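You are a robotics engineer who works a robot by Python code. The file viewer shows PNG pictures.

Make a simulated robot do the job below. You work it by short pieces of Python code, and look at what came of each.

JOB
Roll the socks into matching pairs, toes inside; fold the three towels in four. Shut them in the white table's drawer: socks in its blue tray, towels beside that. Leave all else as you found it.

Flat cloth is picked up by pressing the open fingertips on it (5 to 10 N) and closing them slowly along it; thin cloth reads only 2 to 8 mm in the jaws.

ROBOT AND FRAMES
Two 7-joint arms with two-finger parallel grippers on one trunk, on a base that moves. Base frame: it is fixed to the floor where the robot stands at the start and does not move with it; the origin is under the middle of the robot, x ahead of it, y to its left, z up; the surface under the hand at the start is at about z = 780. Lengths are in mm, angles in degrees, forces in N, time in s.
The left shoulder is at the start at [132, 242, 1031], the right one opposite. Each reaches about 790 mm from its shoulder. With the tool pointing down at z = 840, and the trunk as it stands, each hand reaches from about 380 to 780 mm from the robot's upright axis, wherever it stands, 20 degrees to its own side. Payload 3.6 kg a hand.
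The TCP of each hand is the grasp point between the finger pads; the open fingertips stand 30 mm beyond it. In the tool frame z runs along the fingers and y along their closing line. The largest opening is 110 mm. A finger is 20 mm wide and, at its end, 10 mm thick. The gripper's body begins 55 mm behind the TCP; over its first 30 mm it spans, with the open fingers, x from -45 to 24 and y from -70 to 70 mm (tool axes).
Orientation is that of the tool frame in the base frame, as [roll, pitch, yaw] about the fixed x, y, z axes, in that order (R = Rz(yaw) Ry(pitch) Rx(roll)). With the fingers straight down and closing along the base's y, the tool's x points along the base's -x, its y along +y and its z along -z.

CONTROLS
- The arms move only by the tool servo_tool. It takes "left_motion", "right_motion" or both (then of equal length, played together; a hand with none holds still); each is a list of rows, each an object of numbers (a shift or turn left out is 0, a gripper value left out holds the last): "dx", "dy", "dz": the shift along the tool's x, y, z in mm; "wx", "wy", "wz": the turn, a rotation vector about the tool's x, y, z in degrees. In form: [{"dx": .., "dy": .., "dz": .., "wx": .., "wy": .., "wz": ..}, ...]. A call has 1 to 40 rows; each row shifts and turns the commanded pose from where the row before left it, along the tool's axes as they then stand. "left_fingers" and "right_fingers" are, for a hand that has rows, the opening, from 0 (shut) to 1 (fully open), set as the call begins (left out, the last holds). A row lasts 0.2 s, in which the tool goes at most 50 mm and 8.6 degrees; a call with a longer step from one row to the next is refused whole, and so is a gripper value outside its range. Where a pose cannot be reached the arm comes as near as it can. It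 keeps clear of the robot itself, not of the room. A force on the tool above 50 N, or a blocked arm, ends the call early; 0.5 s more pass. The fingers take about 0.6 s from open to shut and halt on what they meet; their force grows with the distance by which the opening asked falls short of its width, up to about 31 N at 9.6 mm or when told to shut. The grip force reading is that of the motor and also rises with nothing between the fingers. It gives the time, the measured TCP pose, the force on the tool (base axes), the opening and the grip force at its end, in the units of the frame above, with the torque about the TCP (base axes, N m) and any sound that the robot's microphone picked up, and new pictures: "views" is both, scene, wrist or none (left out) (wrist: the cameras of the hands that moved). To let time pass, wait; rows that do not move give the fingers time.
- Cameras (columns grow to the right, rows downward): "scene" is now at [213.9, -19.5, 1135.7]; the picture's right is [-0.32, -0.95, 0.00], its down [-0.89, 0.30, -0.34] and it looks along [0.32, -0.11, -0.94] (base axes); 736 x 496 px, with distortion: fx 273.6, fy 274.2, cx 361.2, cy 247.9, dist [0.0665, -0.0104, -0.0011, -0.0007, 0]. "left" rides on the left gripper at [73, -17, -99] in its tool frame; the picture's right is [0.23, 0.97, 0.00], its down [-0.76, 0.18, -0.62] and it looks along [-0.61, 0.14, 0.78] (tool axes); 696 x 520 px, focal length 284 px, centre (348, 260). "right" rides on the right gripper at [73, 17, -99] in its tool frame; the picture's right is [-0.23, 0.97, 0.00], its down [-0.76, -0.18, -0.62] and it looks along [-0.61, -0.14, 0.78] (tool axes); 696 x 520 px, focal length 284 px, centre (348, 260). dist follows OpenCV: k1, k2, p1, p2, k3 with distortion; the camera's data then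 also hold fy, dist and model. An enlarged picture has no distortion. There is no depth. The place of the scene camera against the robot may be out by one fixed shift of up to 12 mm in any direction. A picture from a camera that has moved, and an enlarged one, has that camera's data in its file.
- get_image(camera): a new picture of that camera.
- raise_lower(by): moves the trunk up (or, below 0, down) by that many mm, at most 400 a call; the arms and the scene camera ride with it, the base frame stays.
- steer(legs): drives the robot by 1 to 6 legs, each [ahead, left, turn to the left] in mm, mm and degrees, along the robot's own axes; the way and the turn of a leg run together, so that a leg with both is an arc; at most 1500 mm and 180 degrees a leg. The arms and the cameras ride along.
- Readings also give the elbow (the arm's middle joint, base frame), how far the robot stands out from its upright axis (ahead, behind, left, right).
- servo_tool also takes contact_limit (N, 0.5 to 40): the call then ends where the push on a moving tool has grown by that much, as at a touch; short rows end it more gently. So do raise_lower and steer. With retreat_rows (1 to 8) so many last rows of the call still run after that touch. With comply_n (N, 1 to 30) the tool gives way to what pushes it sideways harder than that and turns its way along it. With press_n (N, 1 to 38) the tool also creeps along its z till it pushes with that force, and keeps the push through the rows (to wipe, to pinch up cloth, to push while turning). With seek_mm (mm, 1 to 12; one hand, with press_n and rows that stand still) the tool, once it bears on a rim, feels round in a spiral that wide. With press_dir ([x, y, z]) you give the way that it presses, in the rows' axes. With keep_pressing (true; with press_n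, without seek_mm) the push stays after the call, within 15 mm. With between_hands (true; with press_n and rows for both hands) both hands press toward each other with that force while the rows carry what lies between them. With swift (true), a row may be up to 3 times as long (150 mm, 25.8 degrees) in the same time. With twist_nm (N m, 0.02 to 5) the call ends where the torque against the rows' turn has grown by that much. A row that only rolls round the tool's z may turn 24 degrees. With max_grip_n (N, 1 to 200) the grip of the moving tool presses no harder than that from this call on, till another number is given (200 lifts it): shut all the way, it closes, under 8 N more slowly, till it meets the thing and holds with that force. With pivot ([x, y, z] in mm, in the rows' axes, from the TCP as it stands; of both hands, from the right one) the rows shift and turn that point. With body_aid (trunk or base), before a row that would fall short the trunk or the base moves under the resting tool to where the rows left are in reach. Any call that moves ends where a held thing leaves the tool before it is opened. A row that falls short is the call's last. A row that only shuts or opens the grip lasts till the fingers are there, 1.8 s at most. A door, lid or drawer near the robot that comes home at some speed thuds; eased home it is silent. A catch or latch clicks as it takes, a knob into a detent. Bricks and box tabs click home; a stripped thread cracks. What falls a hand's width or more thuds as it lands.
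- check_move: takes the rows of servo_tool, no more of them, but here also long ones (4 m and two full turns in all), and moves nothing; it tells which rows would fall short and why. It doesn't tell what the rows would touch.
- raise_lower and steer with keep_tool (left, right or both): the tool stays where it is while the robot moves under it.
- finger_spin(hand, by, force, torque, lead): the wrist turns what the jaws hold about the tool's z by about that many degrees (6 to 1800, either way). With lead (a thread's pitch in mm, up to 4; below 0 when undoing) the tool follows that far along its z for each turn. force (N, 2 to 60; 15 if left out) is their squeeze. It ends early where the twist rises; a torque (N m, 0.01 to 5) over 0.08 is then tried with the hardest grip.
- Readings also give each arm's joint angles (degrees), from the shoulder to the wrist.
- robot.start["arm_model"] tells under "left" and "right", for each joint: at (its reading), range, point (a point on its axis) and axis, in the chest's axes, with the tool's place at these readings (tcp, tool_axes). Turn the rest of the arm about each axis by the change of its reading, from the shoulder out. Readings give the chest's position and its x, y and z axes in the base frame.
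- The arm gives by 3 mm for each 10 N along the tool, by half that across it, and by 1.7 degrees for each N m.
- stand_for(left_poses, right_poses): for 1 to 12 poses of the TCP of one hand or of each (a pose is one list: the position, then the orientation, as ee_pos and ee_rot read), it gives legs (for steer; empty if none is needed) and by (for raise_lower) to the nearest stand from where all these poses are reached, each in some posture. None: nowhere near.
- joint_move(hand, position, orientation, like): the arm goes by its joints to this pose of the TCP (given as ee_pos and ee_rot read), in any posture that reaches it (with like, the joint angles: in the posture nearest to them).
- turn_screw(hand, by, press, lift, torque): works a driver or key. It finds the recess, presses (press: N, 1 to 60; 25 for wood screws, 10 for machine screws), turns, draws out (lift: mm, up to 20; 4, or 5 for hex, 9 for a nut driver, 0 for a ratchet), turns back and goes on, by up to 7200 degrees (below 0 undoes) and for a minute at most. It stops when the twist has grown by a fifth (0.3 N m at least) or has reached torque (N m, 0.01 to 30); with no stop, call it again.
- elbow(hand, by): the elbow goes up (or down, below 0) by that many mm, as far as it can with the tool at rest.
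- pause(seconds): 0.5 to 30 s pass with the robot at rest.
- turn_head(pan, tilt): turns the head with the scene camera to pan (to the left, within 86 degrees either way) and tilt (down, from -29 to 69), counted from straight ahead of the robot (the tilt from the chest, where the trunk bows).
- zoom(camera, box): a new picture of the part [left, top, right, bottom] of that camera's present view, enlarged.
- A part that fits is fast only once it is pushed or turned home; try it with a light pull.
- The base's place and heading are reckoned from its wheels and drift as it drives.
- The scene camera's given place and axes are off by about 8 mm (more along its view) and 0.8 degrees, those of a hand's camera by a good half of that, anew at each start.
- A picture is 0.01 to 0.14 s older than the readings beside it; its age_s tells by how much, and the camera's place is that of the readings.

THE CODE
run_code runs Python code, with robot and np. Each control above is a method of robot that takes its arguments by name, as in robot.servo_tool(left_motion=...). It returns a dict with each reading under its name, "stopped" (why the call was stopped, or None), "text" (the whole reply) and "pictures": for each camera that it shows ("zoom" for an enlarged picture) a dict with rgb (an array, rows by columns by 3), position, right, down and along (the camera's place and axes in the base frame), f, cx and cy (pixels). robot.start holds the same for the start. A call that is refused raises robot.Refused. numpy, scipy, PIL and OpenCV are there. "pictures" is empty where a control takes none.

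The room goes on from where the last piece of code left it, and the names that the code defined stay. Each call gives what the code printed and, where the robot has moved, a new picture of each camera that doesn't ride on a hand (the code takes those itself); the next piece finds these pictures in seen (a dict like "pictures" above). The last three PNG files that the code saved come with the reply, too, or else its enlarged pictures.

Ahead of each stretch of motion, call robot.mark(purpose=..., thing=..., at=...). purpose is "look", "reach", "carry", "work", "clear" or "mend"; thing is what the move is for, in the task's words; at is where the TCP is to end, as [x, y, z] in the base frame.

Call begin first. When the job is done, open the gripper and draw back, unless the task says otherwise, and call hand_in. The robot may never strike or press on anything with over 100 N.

Request:
begin()

```text
The code runs in /workdir/runs/start0.
t: 0.0
left_ee_pos: [542.9, 46.5, 874.2]
left_ee_rot: [-179.8, 0.2, -179.9]
left_ft_force: [0.0, 0.0, 0.0]
left_wrist_torque: [0.0, 0.0, 0.0]
left_opening: 110.1
left_gripper_force: 0.1
left_joint angles: [114.4, 19.1, -91.8, 93.1, -119.3, 109.0, -140.9]
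left_elbow: [434.0, 316.0, 1063.0]
right_ee_pos: [408.4, -289.3, 837.2]
right_ee_rot: [-179.9, 0.2, 179.7]
right_ft_force: [0.0, 0.0, 0.0]
right_wrist_torque: [0.0, 0.0, 0.0]
right_opening: 110.1
right_gripper_force: 0.0
right_joint angles: [82.1, 71.1, -61.7, 136.0, -135.4, 121.7, -159.0]
right_elbow: [250.0, -528.9, 988.0]
trunk travel left (down, up): [-150.0, 613.0]
robot x, y, heading: [1.0, 0.4, -0.1]
stands out: [600.0, 270.0, 380.0, 600.0]
chest position: [113.2, -0.2, 1036.7]
chest axes: [[0.9497, 0.0, -0.3132], [0.0, 1.0, 0.0001], [0.3132, -0.0001, 0.9497]]
head pan, tilt: [-18.4, 70.3]
at 0 s; pictures: scene
```

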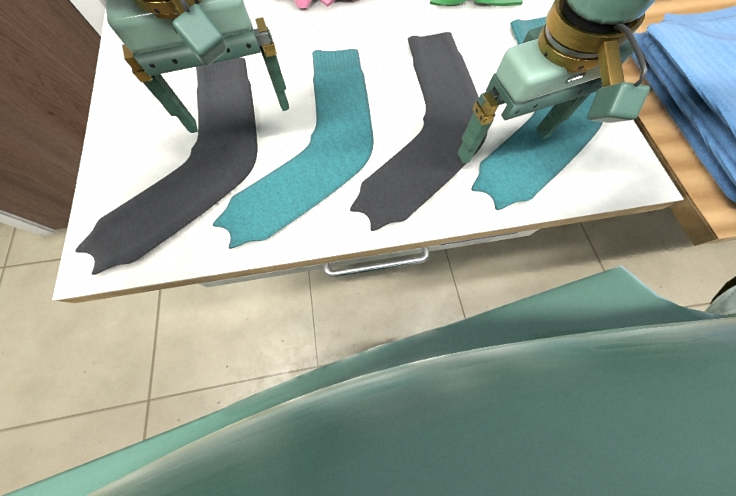

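```python
import json, os
from PIL import Image
s=robot.start
for k,v in s.items():
    if k=='pictures':
        for c,p in v.items():
            print(c,{kk:(vv if kk!='rgb' else vv.shape) for kk,vv in p.items()})
    elif k!='text': print(k,v)
print([m for m in dir(robot) if not m.startswith('_')])
for c in ['left','right']:
    r=robot.get_image(camera=c)
    p=r['pictures'][c]
    print({kk:(vv if kk!='rgb' else vv.shape) for kk,vv in p.items()})
    Image.fromarray(p['rgb']).save(f'{c}0.png')
```

```text
stopped None
t 0.0
left_ee_pos [542.9, 46.5, 874.2]
left_ee_rot [-179.8, 0.2, -179.9]
left_ft_force [0.0, 0.0, 0.0]
left_wrist_torque [0.0, 0.0, 0.0]
left_opening 110.1
left_gripper_force 0.1
left_joint angles [114.4, 19.1, -91.8, 93.1, -119.3, 109.0, -140.9]
left_elbow [434.0, 316.0, 1063.0]
right_ee_pos [408.4, -289.3, 837.2]
right_ee_rot [-179.9, 0.2, 179.7]
right_ft_force [0.0, 0.0, 0.0]
right_wrist_torque [0.0, 0.0, 0.0]
right_opening 110.1
right_gripper_force 0.0
right_joint angles [82.1, 71.1, -61.7, 136.0, -135.4, 121.7, -159.0]
right_elbow [250.0, -528.9, 988.0]
trunk travel left (down, up) [-150.0, 613.0]
robot x, y, heading [1.0, 0.4, -0.1]
stands out [600.0, 270.0, 380.0, 600.0]
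chest position [113.2, -0.2, 1036.7]
chest axes [[0.9497, 0.0, -0.3132], [0.0, 1.0, 0.0001], [0.3132, -0.0001, 0.9497]]
head pan, tilt [-18.4, 70.3]
scene {'position': array([ 213.9,  -19.5, 1135.7]), 'right': array([-3.154e-01, -9.490e-01,  1.000e-04]), 'down': array([-0.8937,  0.297 , -0.3364]), 'along': array([ 0.3192, -0.1062, -0.9417]), 'f': 273.6, 'cx': 361.2, 'cy': 247.9, 'fy': 274.2, 'dist': array([ 0.0665, -0.0104, -0.0011, -0.0007,  0.    ]), 'model': 'radial', 'age_s': 0.046, 'rgb': (496, 736, 3)}
right {'position': array([ 335.8, -270.5,  935.9]), 'right': array([0.2327, 0.9726, 0.    ]), 'down': array([ 0.7588, -0.1815,  0.6255]), 'along': array([ 0.6083, -0.1455, -0.7802]), 'f': 283.6, 'cx': 348.0, 'cy': 260.0, 'age_s': 0.038, 'rgb': (520, 696, 3)}
left {'position': array([468. ,  30. , 972.8]), 'right': array([-0.2292,  0.9734, -0.0021]), 'down': array([0.7599, 0.1803, 0.6247]), 'along': array([ 0.6084,  0.1416, -0.781 ]), 'f': 283.6, 'cx': 348.0, 'cy': 260.0, 'age_s': 0.035, 'rgb': (520, 696, 3)}
arm_model {'left': {'at': [114.41, 19.05, -91.83, 93.14, -119.33, 108.99, -140.93], 'range': [[-66.0, 170.0], [-23.0, 147.0], [-147.0, 147.0], [2.0, 144.0], [-164.0, 164.0], [-164.0, 164.0], [-172.0, 172.0]], 'point': [[19.2, 173.8, 0.1], [19.2, 241.8, 0.1], [99.8, 272.4, 36.7], [296.7, 316.1, 125.2], [346.5, 235.6, 144.6], [397.9, 47.3, 161.1], [415.3, 47.1, 108.9]], 'axis': [[0.0, -1.0, 0.0001], [-0.4139, 0.0001, 0.9103], [-0.8605, -0.3264, -0.3912], [0.4042, 0.0301, -0.9142], [-0.2626, 0.9612, -0.0845], [0.3587, 0.675, 0.6448], [-0.3167, 0.0032, 0.9485]], 'slides': [False, False, False, False, False, False, False], 'tcp': [458.1, 46.7, -19.1], 'tool_axes': [[-0.9485, -0.002, -0.3167], [-0.0009, 1.0, -0.0037], [0.3167, -0.0032, -0.9485]]}, 'right': {'at': [82.05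, 71.13, -61.65, 136.05, -135.43, 121.68, -158.98], 'range': [[-66.0, 170.0], [-23.0, 147.0], [-147.0, 147.0], [2.0, 144.0], [-164.0, 164.0], [-164.0, 164.0], [-172.0, 172.0]], 'point': [[19.2, -173.5, 0.1], [19.2, -241.6, 0.1], [49.2, -330.1, -4.0], [145.1, -528.5, -3.3], [205.9, -460.7, 28.9], [281.8, -288.6, 83.5], [299.2, -288.7, 31.4]], 'axis': [[0.0, -1.0, 0.0001], [-0.1375, -0.0001, -0.9905], [0.3203, -0.9463, -0.0444], [-0.324, -0.1534, 0.9335], [0.3872, 0.8788, 0.2788], [-0.131, 0.8088, -0.5733], [0.3174, -0.0024, -0.9483]], 'slides': [False, False, False, False, False, False, False], 'tcp': [342.1, -289.0, -96.6], 'tool_axes': [[-0.9483, 0.0054, -0.3174], [0.0059, 1.0, -0.0005], [0.3174, -0.0024, -0.9483]]}}
['Refused', 'start']
{'position': array([468. ,  30. , 972.8]), 'right': array([-0.2292,  0.9734, -0.0021]), 'down': array([0.7599, 0.1803, 0.6247]), 'along': array([ 0.6084,  0.1416, -0.781 ]), 'f': 283.6, 'cx': 348.0, 'cy': 260.0, 'age_s': 0.035, 'rgb': (520, 696, 3)}
{'position': array([ 335.8, -270.5,  935.9]), 'right': array([0.2327, 0.9726, 0.    ]), 'down': array([ 0.7588, -0.1815,  0.6255]), 'along': array([ 0.6083, -0.1455, -0.7802]), 'f': 283.6, 'cx': 348.0, 'cy': 260.0, 'age_s': 0.038, 'rgb': (520, 696, 3)}
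at 0 s; pictures: left0.png, right0.png
```

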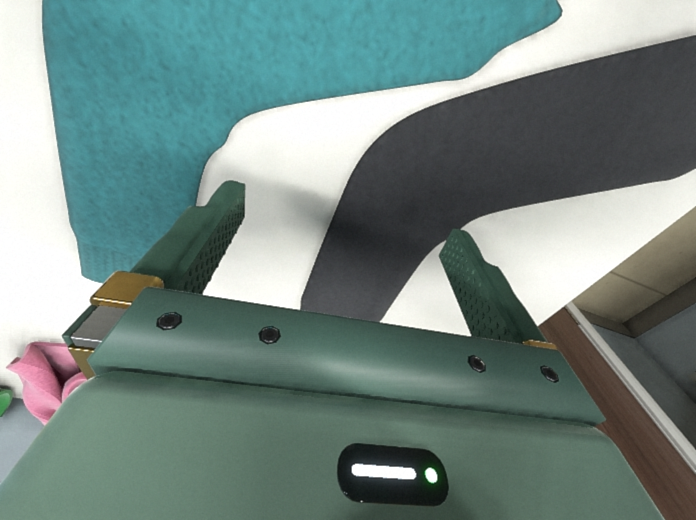

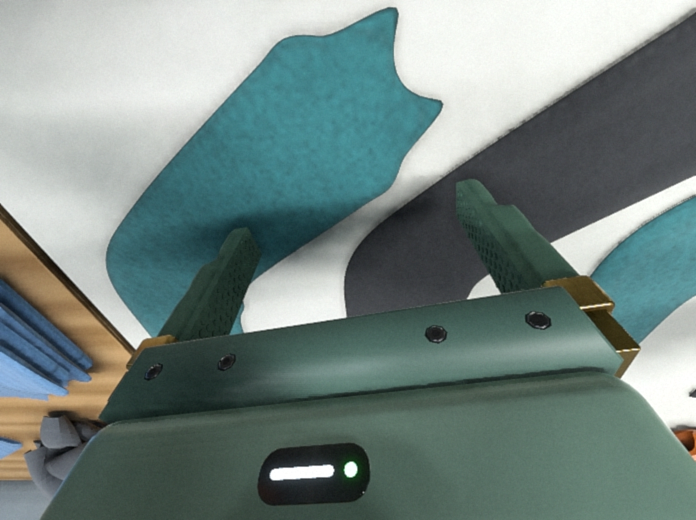

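```python
pics={}
def keep(name,p):
    pics[name]=p
    Image.fromarray(p['rgb']).save(name+'.png')
pics['s0']=robot.start['pictures']['scene']
robot.mark(purpose='look',thing='socks and table',at=[542.9,46.5,874.2])
r=robot.turn_head(pan=-10,tilt=35)
keep('s1',r['pictures']['scene'])
robot.mark(purpose='look',thing='towels',at=[408.4,-289.3,837.2])
r=robot.turn_head(pan=-55,tilt=35)
keep('s2',r['pictures']['scene'])
print(r['text'])
```

```text
t: 2.9
left_ee_pos: [543.1, 46.5, 874.0]
left_ee_rot: [-179.8, 0.1, -179.9]
left_ft_force: [-0.1, 0.3, -0.2]
left_wrist_torque: [-0.04, -0.02, 0.0]
left_opening: 110.1
left_gripper_force: 0.0
left_joint angles: [114.4, 19.0, -91.9, 93.1, -119.3, 109.0, -141.0]
left_elbow: [434.0, 316.1, 1062.0]
right_ee_pos: [408.5, -289.1, 837.4]
right_ee_rot: [-179.9, 0.2, 179.7]
right_ft_force: [0.1, 0.0, 0.1]
right_wrist_torque: [0.0, 0.01, 0.0]
right_opening: 110.1
right_gripper_force: 0.1
right_joint angles: [82.1, 71.1, -61.7, 136.0, -135.4, 121.7, -159.0]
right_elbow: [250.0, -528.9, 988.0]
trunk travel left (down, up): [-150.0, 613.0]
robot x, y, heading: [1.0, 0.4, -0.1]
stands out: [600.0, 270.0, 380.0, 600.0]
chest position: [113.2, -0.2, 1036.7]
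chest axes: [[0.9497, 0.0, -0.3132], [0.0, 1.0, 0.0001], [0.3132, -0.0001, 0.9497]]
head pan, tilt: [-55.0, 34.9]
at 3 s; pictures: scene, s1.png, s2.png
```

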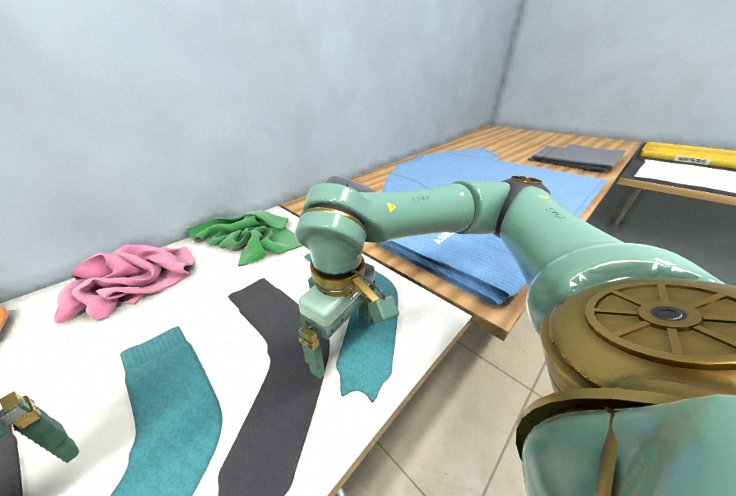

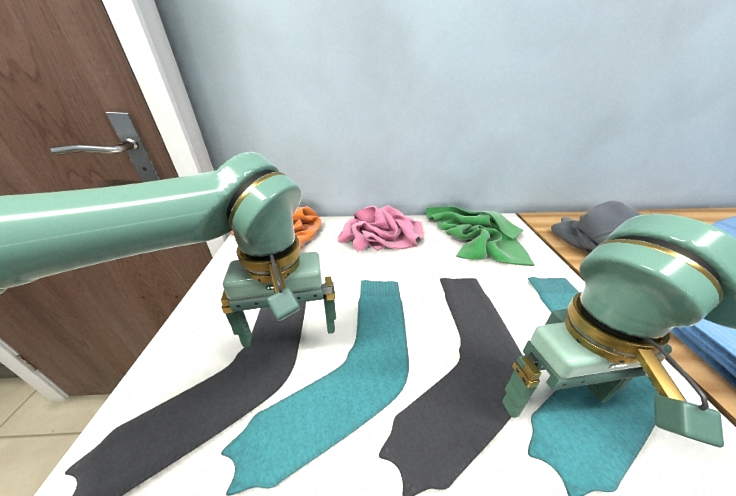

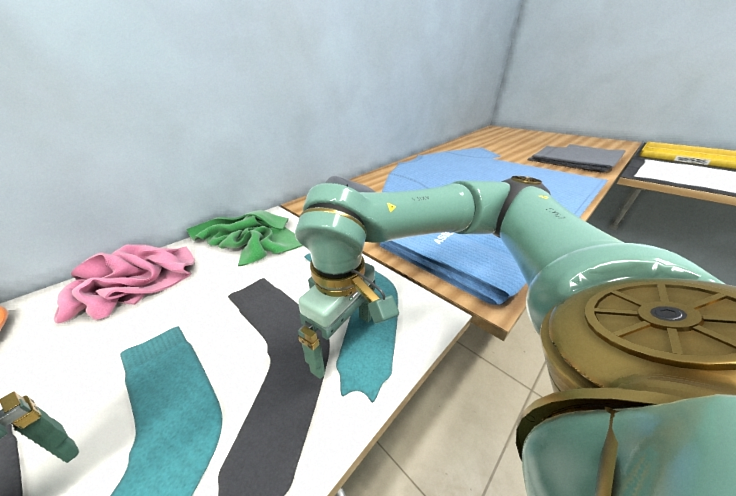

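```python
import cv2
from scipy.spatial.transform import Rotation as Rot
def proj(p,P):
    P=np.asarray(P,float); d=P-np.asarray(p['position'])
    x=d@np.asarray(p['right']); y=d@np.asarray(p['down']); z=d@np.asarray(p['along'])
    zz=np.where(z>1e-6,z,1e-6)
    a=x/zz; b=y/zz
    if 'dist' in p and p['dist'] is not None:
        k1,k2,p1,p2,k3=p['dist']; r2=a*a+b*b
        r2c=np.minimum(r2,4.0)
        rad=1+k1*r2c+k2*r2c**2+k3*r2c**3
        a,b=a*rad+2*p1*a*b+p2*(r2+2*a*a), b*rad+p1*(r2+2*b*b)+2*p2*a*b
    return np.stack([p['f']*a+p['cx'],p.get('fy',p['f'])*b+p['cy']],-1)
def ray(p,uv):
    uv=np.asarray(uv,float).reshape(-1,2)
    K=np.array([[p['f'],0,p['cx']],[0,p.get('fy',p['f']),p['cy']],[0,0,1]])
    D=np.asarray(p['dist']) if p.get('dist') is not None else np.zeros(5)
    n=cv2.undistortPointsIter(uv.reshape(-1,1,2),K,D,None,None,(cv2.TERM_CRITERIA_COUNT|cv2.TERM_CRITERIA_EPS,50,1e-9)).reshape(-1,2)
    d=n[:,:1]*np.asarray(p['right'])+n[:,1:]*np.asarray(p['down'])+np.asarray(p['along'])
    return d/np.linalg.norm(d,axis=1,keepdims=True)
def hit(p,uv,z=780):
    d=ray(p,uv); o=np.asarray(p['position'])
    t=(z-o[2])/d[:,2]
    return np.squeeze(o+d*t[:,None])
def tri(obs):
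    A=np.zeros((3,3)); b=np.zeros(3)
    for p,uv in obs:
        d=ray(p,uv)[0]; M=np.eye(3)-np.outer(d,d); A+=M; b+=M@np.asarray(p['position'])
    X=np.linalg.solve(A,b)
    return X,[np.round(proj(p,X)-np.asarray(uv),1) for p,uv in obs]
def top(p,xr=(250,950),yr=(-500,350),z=780,s=1.2,grid=50,name=None,marks=None):
    H=int((xr[1]-xr[0])*s); W=int((yr[1]-yr[0])*s)
    X=xr[1]-(np.arange(H)+.5)/s; Y=yr[1]-(np.arange(W)+.5)/s
    XX,YY=np.meshgrid(X,Y,indexing='ij')
    uv=proj(p,np.stack([XX,YY,np.full_like(XX,z)],-1)).astype(np.float32)
    im=cv2.remap(p['rgb'],uv[...,0],uv[...,1],cv2.INTER_CUBIC)
    im=np.ascontiguousarray(im)
    if grid:
        ov=im.copy()
        for x in range(int(np.ceil(xr[0]/grid))*grid,int(xr[1])+1,grid):
            r=int((xr[1]-x)*s); cv2.line(ov,(0,r),(W,r),(255,0,0),1)
        for y in range(int(np.ceil(yr[0]/grid))*grid,int(yr[1])+1,grid):
            c=int((yr[1]-y)*s); cv2.line(ov,(c,0),(c,H),(255,0,0),1)
        im=cv2.addWeighted(ov,.3,im,.7,0)
        for x in range(int(np.ceil(xr[0]/grid))*grid,int(xr[1])+1,grid):
            r=int((xr[1]-x)*s); cv2.putText(im,str(x),(2,r-2),0,.4,(200,0,0),1,cv2.LINE_AA)
        for y in range(int(np.ceil(yr[0]/grid))*grid,int(yr[1])+1,grid):
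            c=int((yr[1]-y)*s); cv2.putText(im,str(y),(c+2,12),0,.4,(200,0,0),1,cv2.LINE_AA)
    if marks is not None:
        for m in marks:
            cv2.circle(im,(int((yr[1]-m[1])*s),int((xr[1]-m[0])*s)),3,(255,255,0),-1)
    if name: Image.fromarray(im).save(name+'.png')
    return im
top(pics['s0'],name='t0');top(pics['s1'],name='t1');top(pics['s2'],name='t2',yr=(-700,150))
```

```text
at 3 s; pictures: t0.png, t1.png, t2.png
```

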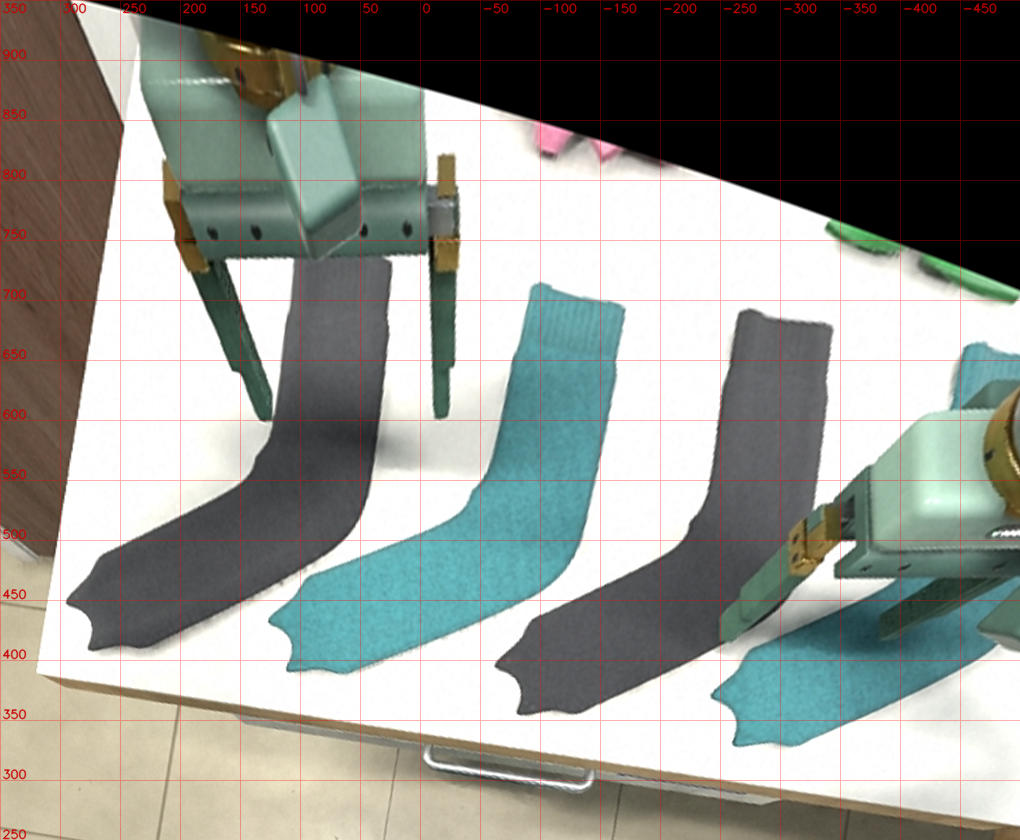

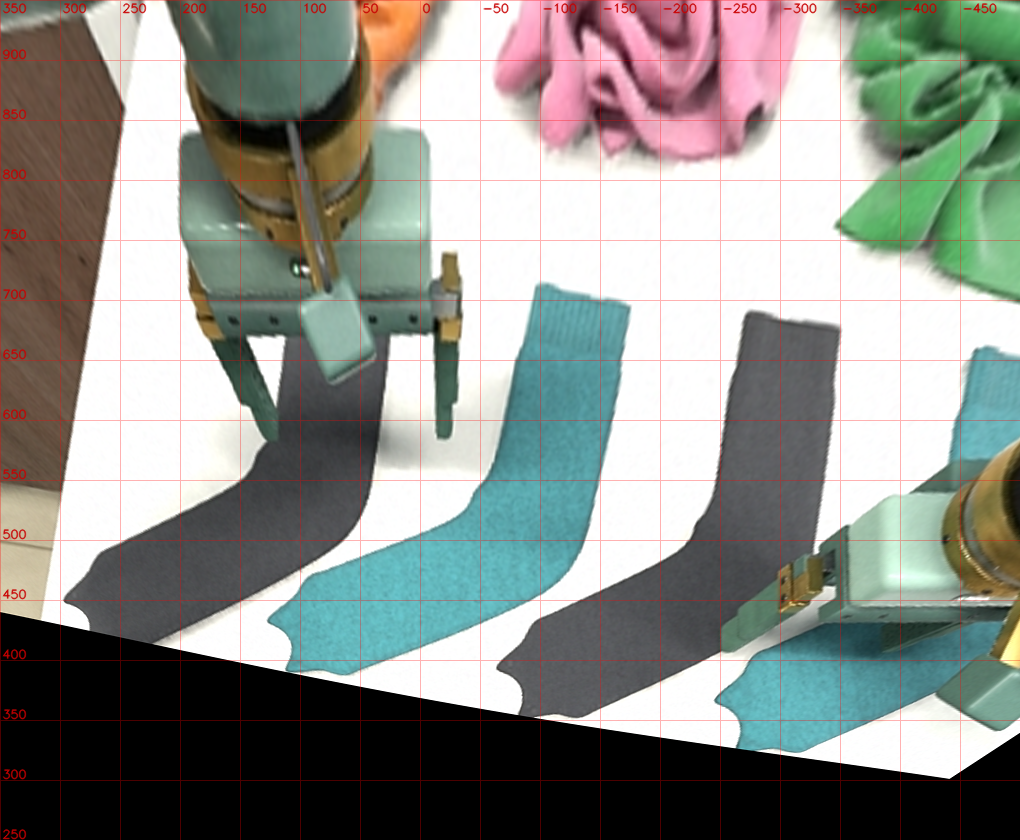

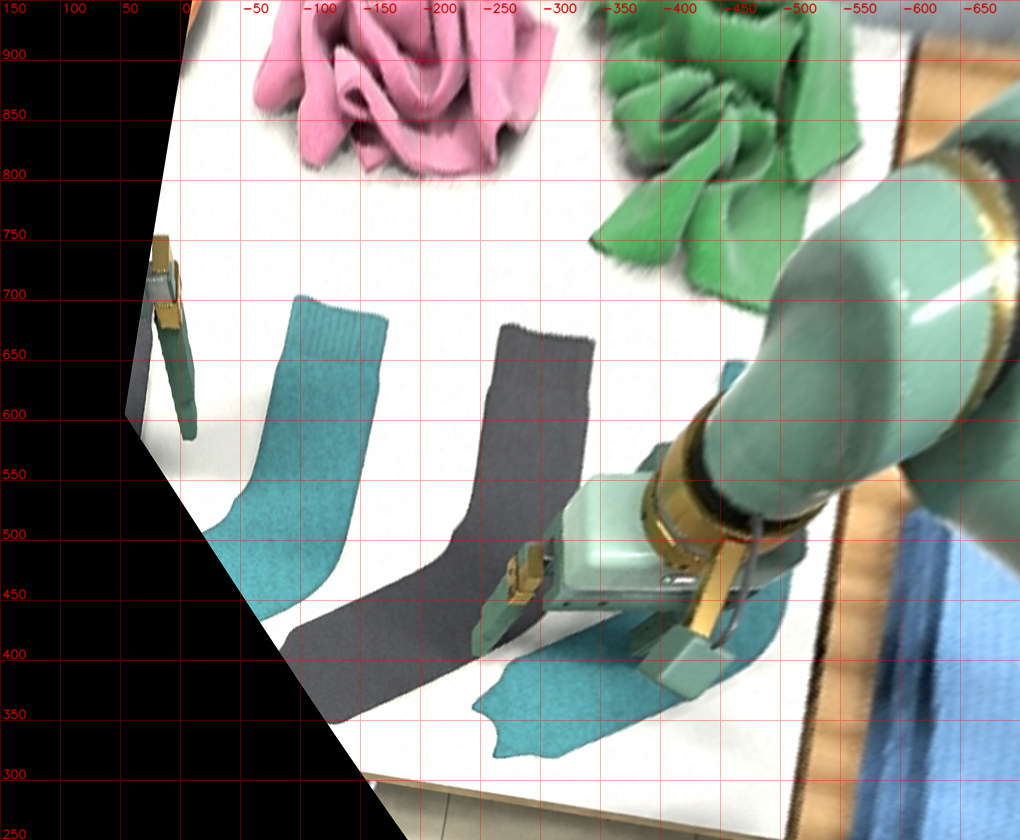

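```python
robot.mark(purpose='look',thing='socks and towels',at=[542.9,46.5,874.2])
r=robot.turn_head(pan=-10,tilt=55)
keep('s3',r['pictures']['scene'])
def zoom(box,name,cam='scene'):
    r=robot.zoom(camera=cam,box=[int(b) for b in box]); p=r['pictures']['zoom']; keep(name,p); return p
p=pics['s3']
print({kk:(vv if kk!='rgb' else vv.shape) for kk,vv in p.items()})
z=zoom([270,70,570,200],'z1')
print({kk:(vv if kk!='rgb' else vv.shape) for kk,vv in z.items()})
z=zoom([200,160,560,420],'z2')
```

```text
{'position': array([ 239.4,  -14.8, 1155.3]), 'right': array([-0.1726, -0.985 ,  0.    ]), 'down': array([-0.8071,  0.1415, -0.5731]), 'along': array([ 0.5645, -0.0989, -0.8195]), 'f': 273.6, 'cx': 361.2, 'cy': 247.9, 'fy': 274.2, 'dist': array([ 0.0665, -0.0104, -0.0011, -0.0007,  0.    ]), 'model': 'radial', 'age_s': 0.027, 'rgb': (496, 736, 3)}
{'position': array([ 239.4,  -14.8, 1155.3]), 'right': array([-0.1726, -0.985 ,  0.    ]), 'down': array([-0.8071,  0.1415, -0.5731]), 'along': array([ 0.5645, -0.0989, -0.8195]), 'f': 688.9, 'cx': 227.1, 'cy': 524.6, 'age_s': 0.027, 'rgb': (499, 736, 3)}
at 4 s; pictures: scene, s3.png, z1.png, z2.png
```

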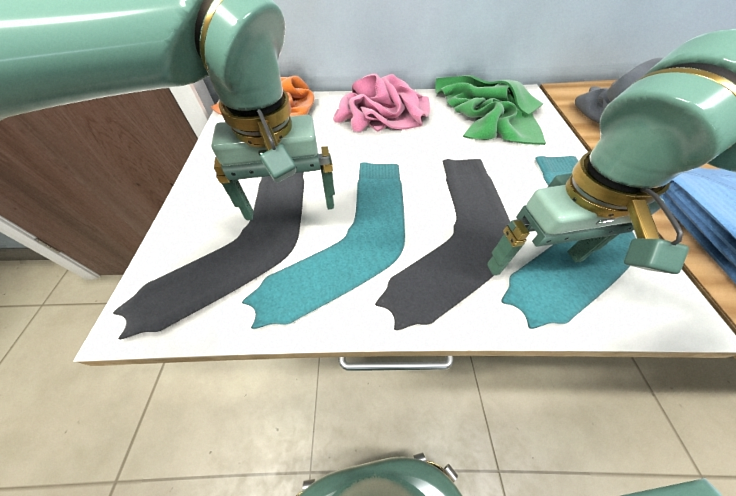

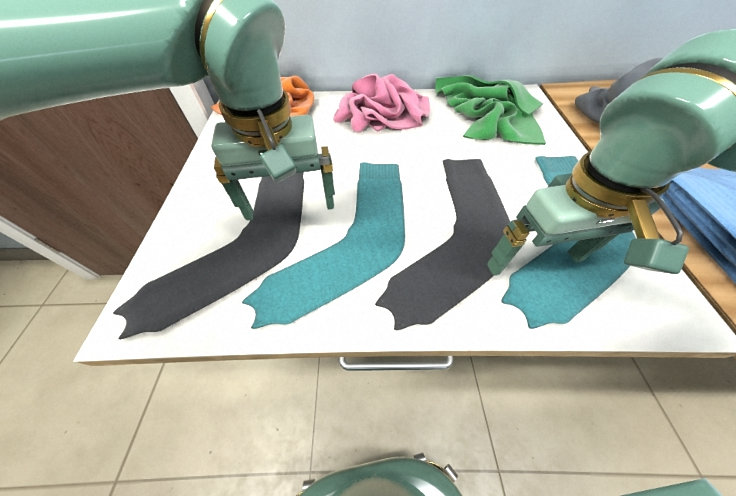

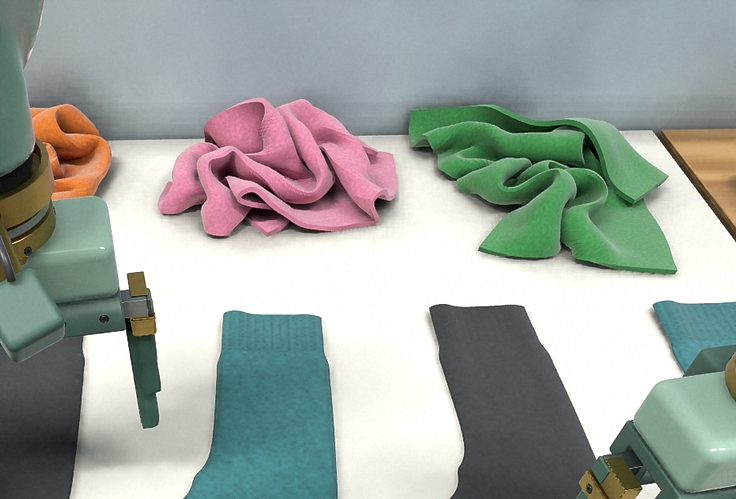

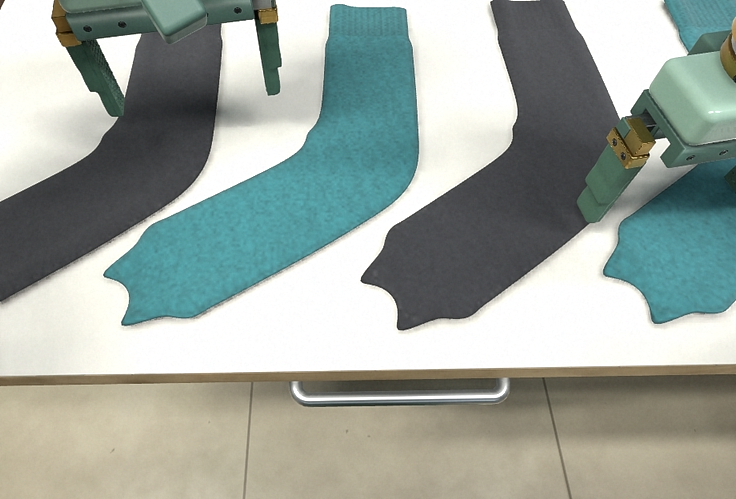

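```python
z=zoom([340,135,500,215],'z1')
z=zoom([320,55,440,140],'z2')
z=zoom([425,60,555,150],'z3')
```

```text
at 4 s; pictures: z1.png, z2.png, z3.png
```

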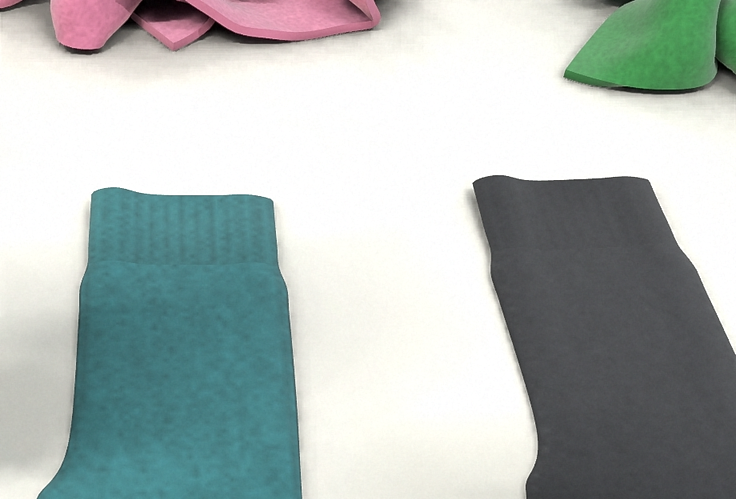

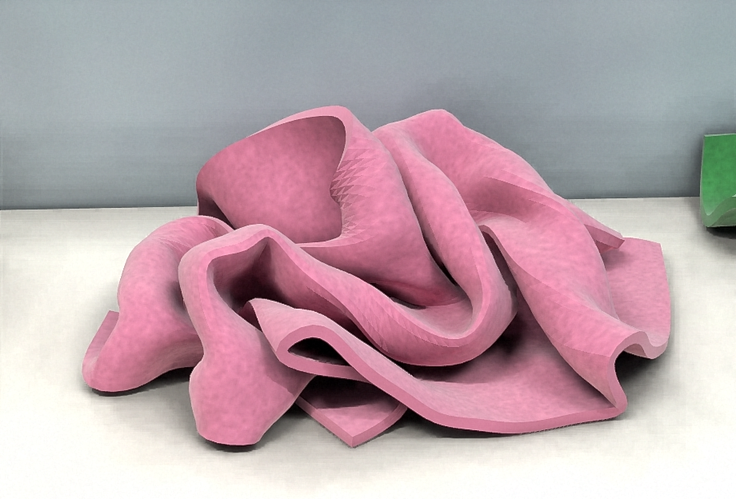

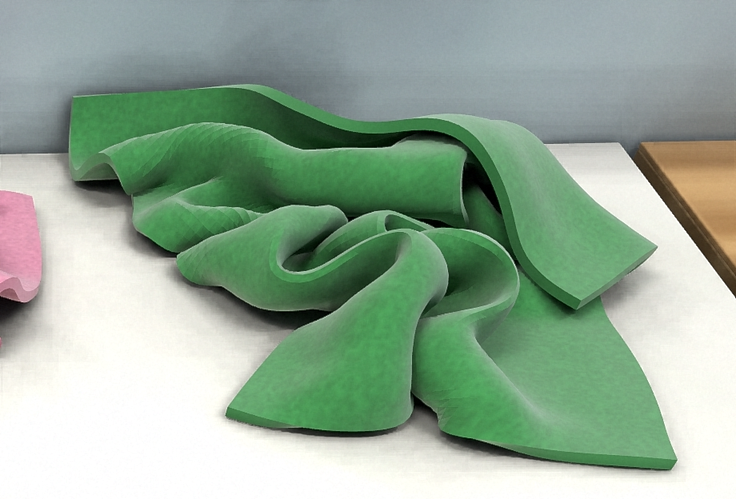

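```python
pl=robot.get_image(camera='left')['pictures']['left']; pr=robot.get_image(camera='right')['pictures']['right']
pics['l0']=pl; pics['r0']=pr
top(pl,xr=(280,800),yr=(-250,350),s=1.5,name='t0')
top(pr,xr=(250,770),yr=(-550,50),s=1.5,name='t1')
top(pics['s3'],xr=(230,1080),yr=(-650,380),s=1.1,name='t2')
```

```text
at 4 s; pictures: t0.png, t1.png, t2.png
```

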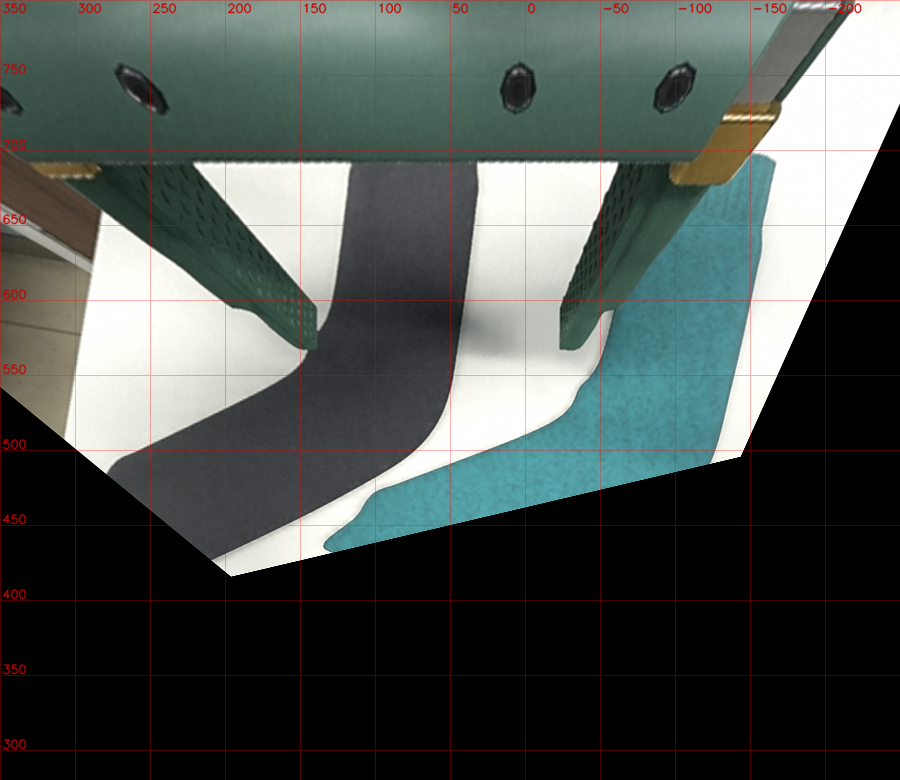

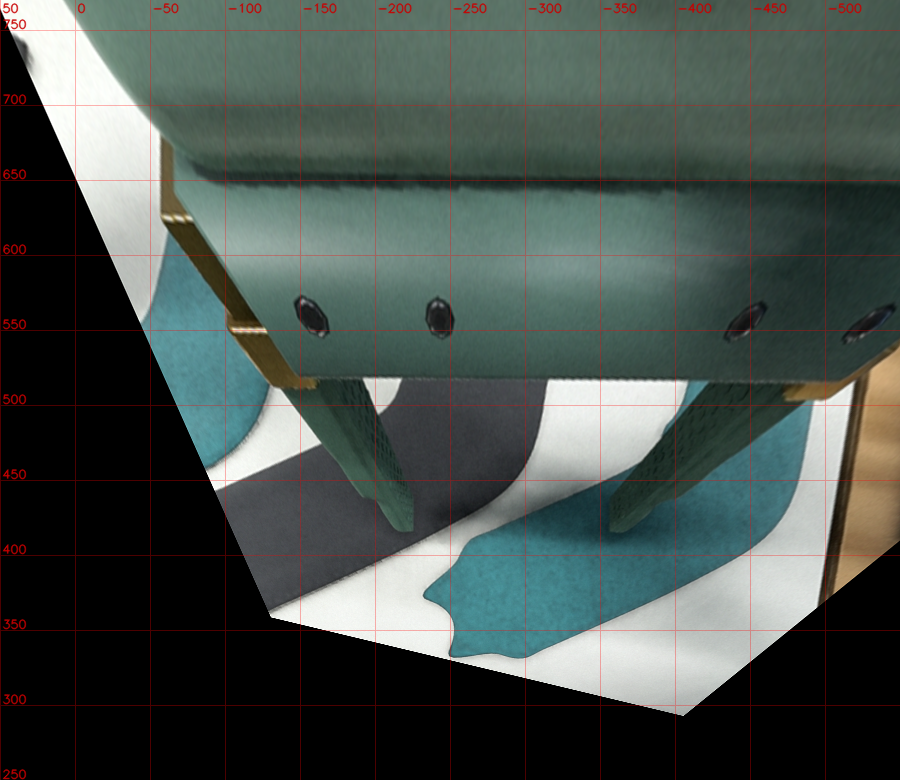

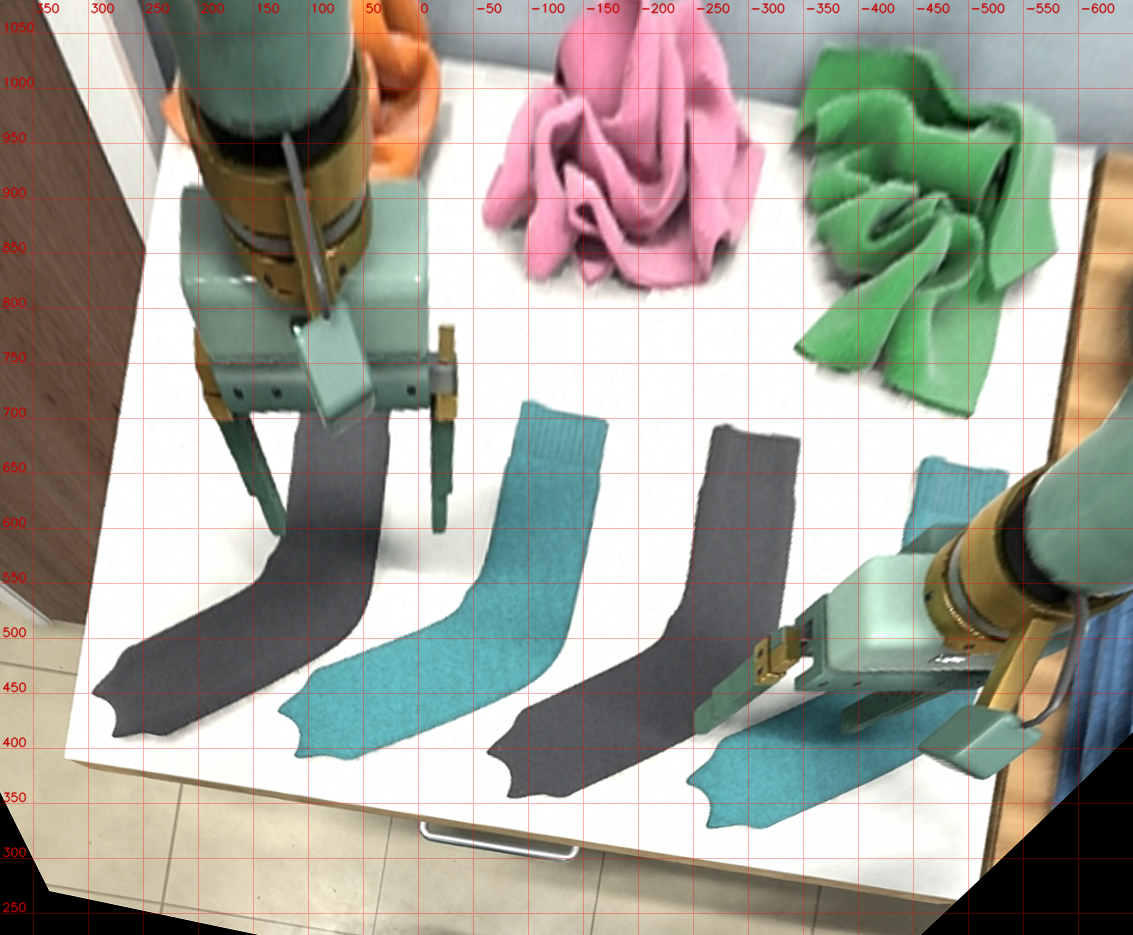

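```python
ST={}
def upd(r):
    for k,v in r.items():
        if k not in('pictures','text'): ST[k]=v
    return r
upd(robot.start); upd(r)
def pose(h):
    return np.array(ST[h+'_ee_pos'],float), Rot.from_euler('xyz',ST[h+'_ee_rot'],degrees=True)
def tipcorners(h):
    P,R=pose(h); w=ST[h+'_opening']/2
    return np.array([P+R.apply([x,s*y,30]) for s in(1,-1) for y in (w,w+10) for x in(10,-10)])
def draw(p,pts,name,col=(255,0,0),rad=2):
    im=p['rgb'].copy()
    for u in proj(p,np.asarray(pts).reshape(-1,3)):
        cv2.circle(im,(int(round(u[0])),int(round(u[1]))),rad,col,-1)
    Image.fromarray(im).save(name+'.png')
zl=zoom([225,150,348,233],'z1'); draw(zl,tipcorners('left'),'z1')
zr=zoom([475,210,598,293],'z2'); draw(zr,tipcorners('right'),'z2')
print(np.round(proj(zl,tipcorners('left'))),np.round(proj(zr,tipcorners('right'))))
a=pics['l0']['rgb'].copy(); b=pics['r0']['rgb'].copy()
for im,p,h in((a,pics['l0'],'left'),(b,pics['r0'],'right')):
    for u in proj(p,tipcorners(h)): cv2.circle(im,(int(round(u[0])),int(round(u[1]))),1,(255,0,0),-1)
Image.fromarray(cv2.resize(np.vstack([a[150:300,180:520],b[150:300,180:520]]),None,fx=3,fy=3,interpolation=cv2.INTER_CUBIC)).save('z3.png')
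```

```text
[[145. 417.]
 [149. 358.]
 [103. 423.]
 [108. 363.]
 [590. 358.]
 [582. 302.]
 [629. 353.]
 [621. 297.]] [[122. 395.]
 [ 87. 324.]
 [ 83. 401.]
 [ 48. 330.]
 [547. 328.]
 [501. 261.]
 [584. 322.]
 [537. 255.]]
at 4 s; pictures: z1.png, z2.png, z3.png
```

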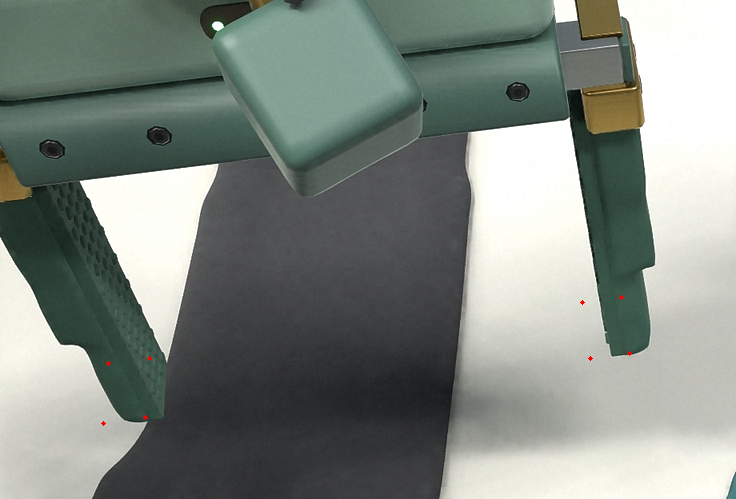

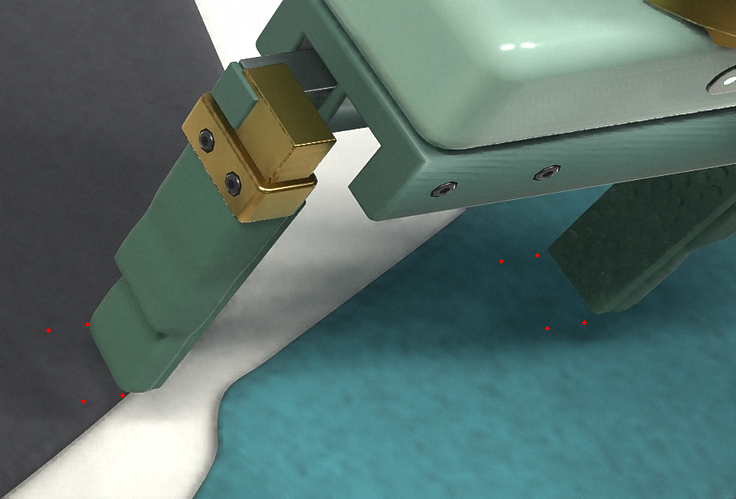

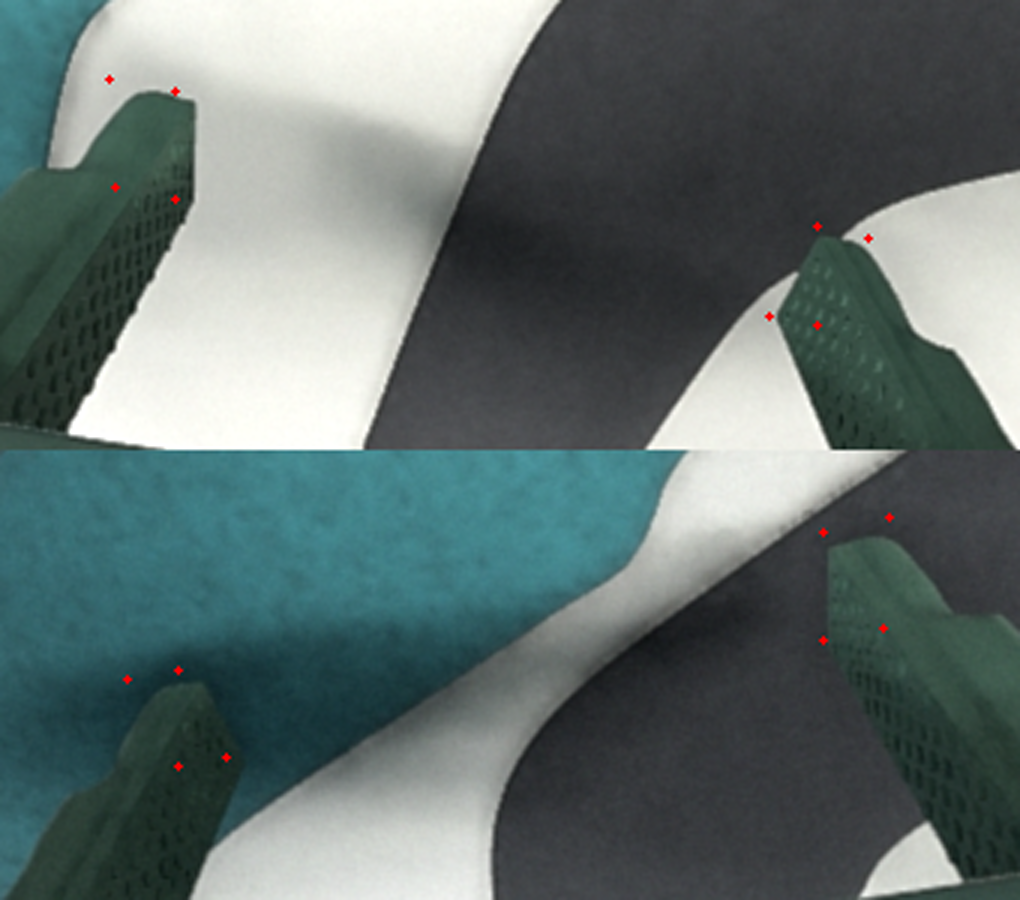

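```python
from scipy.optimize import least_squares
from scipy import ndimage as ndi
def corr(p,c):
    q=dict(p); A=np.array([p['right'],p['down'],p['along']]).T
    A2=A@Rot.from_rotvec(np.radians(c[3:6])).as_matrix()
    q['position']=np.asarray(p['position'])+A@np.asarray(c[:3]); q['right'],q['down'],q['along']=A2.T
    return q
def tp(h,y,x):
    P,R=pose(h); return P+R.apply([x,y*55,30])
OBS=[(zl,tp('left',1,10),(164,417)),(zl,tp('left',1,-10),(166,360)),(zl,tp('left',-1,10),(611,356)),
     (zr,tp('right',1,10),(159,387)),(zr,tp('right',-1,10),(595,313)),(zr,tp('right',-1,-10),(549,248))]
HL=[(pics['l0'],tp('left',-1,10),(180+195/3-.33,150+101/3-.33)),(pics['l0'],tp('left',-1,-10),(180+195/3-.33,150+203/3-.33)),(pics['l0'],tp('left',1,10),(180+820/3-.33,150+236/3-.33)),(pics['l0'],tp('left',1,-10),(180+778/3-.33,150+318/3-.33))]
HR=[(pics['r0'],tp('right',1,10),(180+828/3-.33,150+(548-450)/3-.33)),(pics['r0'],tp('right',1,-10),(180+830/3-.33,150+(648-450)/3-.33)),(pics['r0'],tp('right',-1,10),(180+202/3-.33,150+(684-450)/3-.33)),(pics['r0'],tp('right',-1,-10),(180+242/3-.33,150+(765-450)/3-.33))]
def whitemask(rgb,th=165):
    g=cv2.GaussianBlur(rgb,(0,0),.7); return g.min(2)>th
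zb=zoom([100,140,700,380],'zb')
m=whitemask(zb['rgb'],170); sdf=ndi.distance_transform_edt(m)-ndi.distance_transform_edt(~m); sdf=sdf-np.sign(sdf)*.5
def edgepts(p,polys):
    m=whitemask(p['rgb'],140).astype(np.uint8); cs,_=cv2.findContours(m,cv2.RETR_LIST,cv2.CHAIN_APPROX_NONE)
    P=np.vstack([c[:,0] for c in cs if len(c)>60]); mk=np.zeros(m.shape,np.uint8)
    for q in polys: cv2.fillPoly(mk,[np.array(q)],1)
    return P[mk[P[:,1],P[:,0]]>0][::6].astype(float)
eL=edgepts(pics['l0'],[[(190,5),(690,5),(690,200),(500,215),(350,170),(200,160)],[(20,5),(90,5),(100,270),(60,280)]])
eR=edgepts(pics['r0'],[[(200,5),(690,5),(690,100),(440,170),(150,170)]])
def res(v):
    ch,cl,cr,z=v[:6],v[6:12],v[12:18],v[18]
    out=[]
    for p,X,uv in OBS: out+=list((proj(corr(p,ch),X)-uv)/8)
    for p,X,uv in HL: out+=list((proj(corr(p,cl),X)-uv)/1.)
    for p,X,uv in HR: out+=list((proj(corr(p,cr),X)-uv)/1.)
    for p,c,e in((pics['l0'],cl,eL),(pics['r0'],cr,eR)):
        uv=proj(corr(zb,ch),hit(corr(p,c),e,z))
        d=ndi.map_coordinates(sdf,[uv[:,1],uv[:,0]],order=1,mode='nearest')
        out+=list(np.sign(d)*np.sqrt(2*(np.sqrt(1+d*d)-1))/4)
    out+=list(ch[:3]/9)+list(ch[3:]/.8)+list(cl[:3]/3)+list(cl[3:]/.4)+list(cr[:3]/3)+list(cr[3:]/.4)+[(z-783)/10]
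    return np.array(out)
def res0(v):
    return np.concatenate([(proj(corr(p,v),X)-uv)/8 for p,X,uv in OBS]+[v[:3]/9,v[3:]/.8])
v0=least_squares(res0,np.zeros(6)).x; print(v0.round(2))
o=least_squares(res,np.r_[v0,np.zeros(12),783.],diff_step=None,x_scale=[1,1,1,.1,.1,.1]*3+[1]); v=o.x
print(v.round(2),o.cost,len(eL),len(eR)); print(res(v)[:28].round(1))
CAL={'scene':v[:6],'left':v[6:12],'right':v[12:18]}
draw(corr(zb,v[:6]),np.vstack([hit(corr(pics['l0'],v[6:12]),eL,v[18]),hit(corr(pics['r0'],v[12:18]),eR,v[18])]),'z1',rad=1)
```

```text
[-2.54  0.64  4.46 -0.03 -0.51  0.49]
[-1.5500e+00  1.8000e-01  5.0200e+00 -9.0000e-02 -5.5000e-01  4.3000e-01
 -3.2000e+00 -9.0000e-01 -2.5100e+00 -7.0000e-02  3.5000e-01 -1.3000e-01
 -1.9900e+00 -1.2600e+00 -3.6700e+00  1.0000e-01 -1.2000e-01  2.0000e-01
  7.8229e+02] 11.89734268583098 199 114
[-0.5  0.  -0.3 -0.3 -0.4 -0.2  0.1  0.1 -0.2  0.5 -0.5  0.1 -0.1 -0.5
 -0.5  0.8  0.9 -0.8 -0.9  0.4  0.1 -0.9 -0.5  1.1 -0.9 -0.9  1.2  0.7]
at 4 s; pictures: zb.png, z1.png
```

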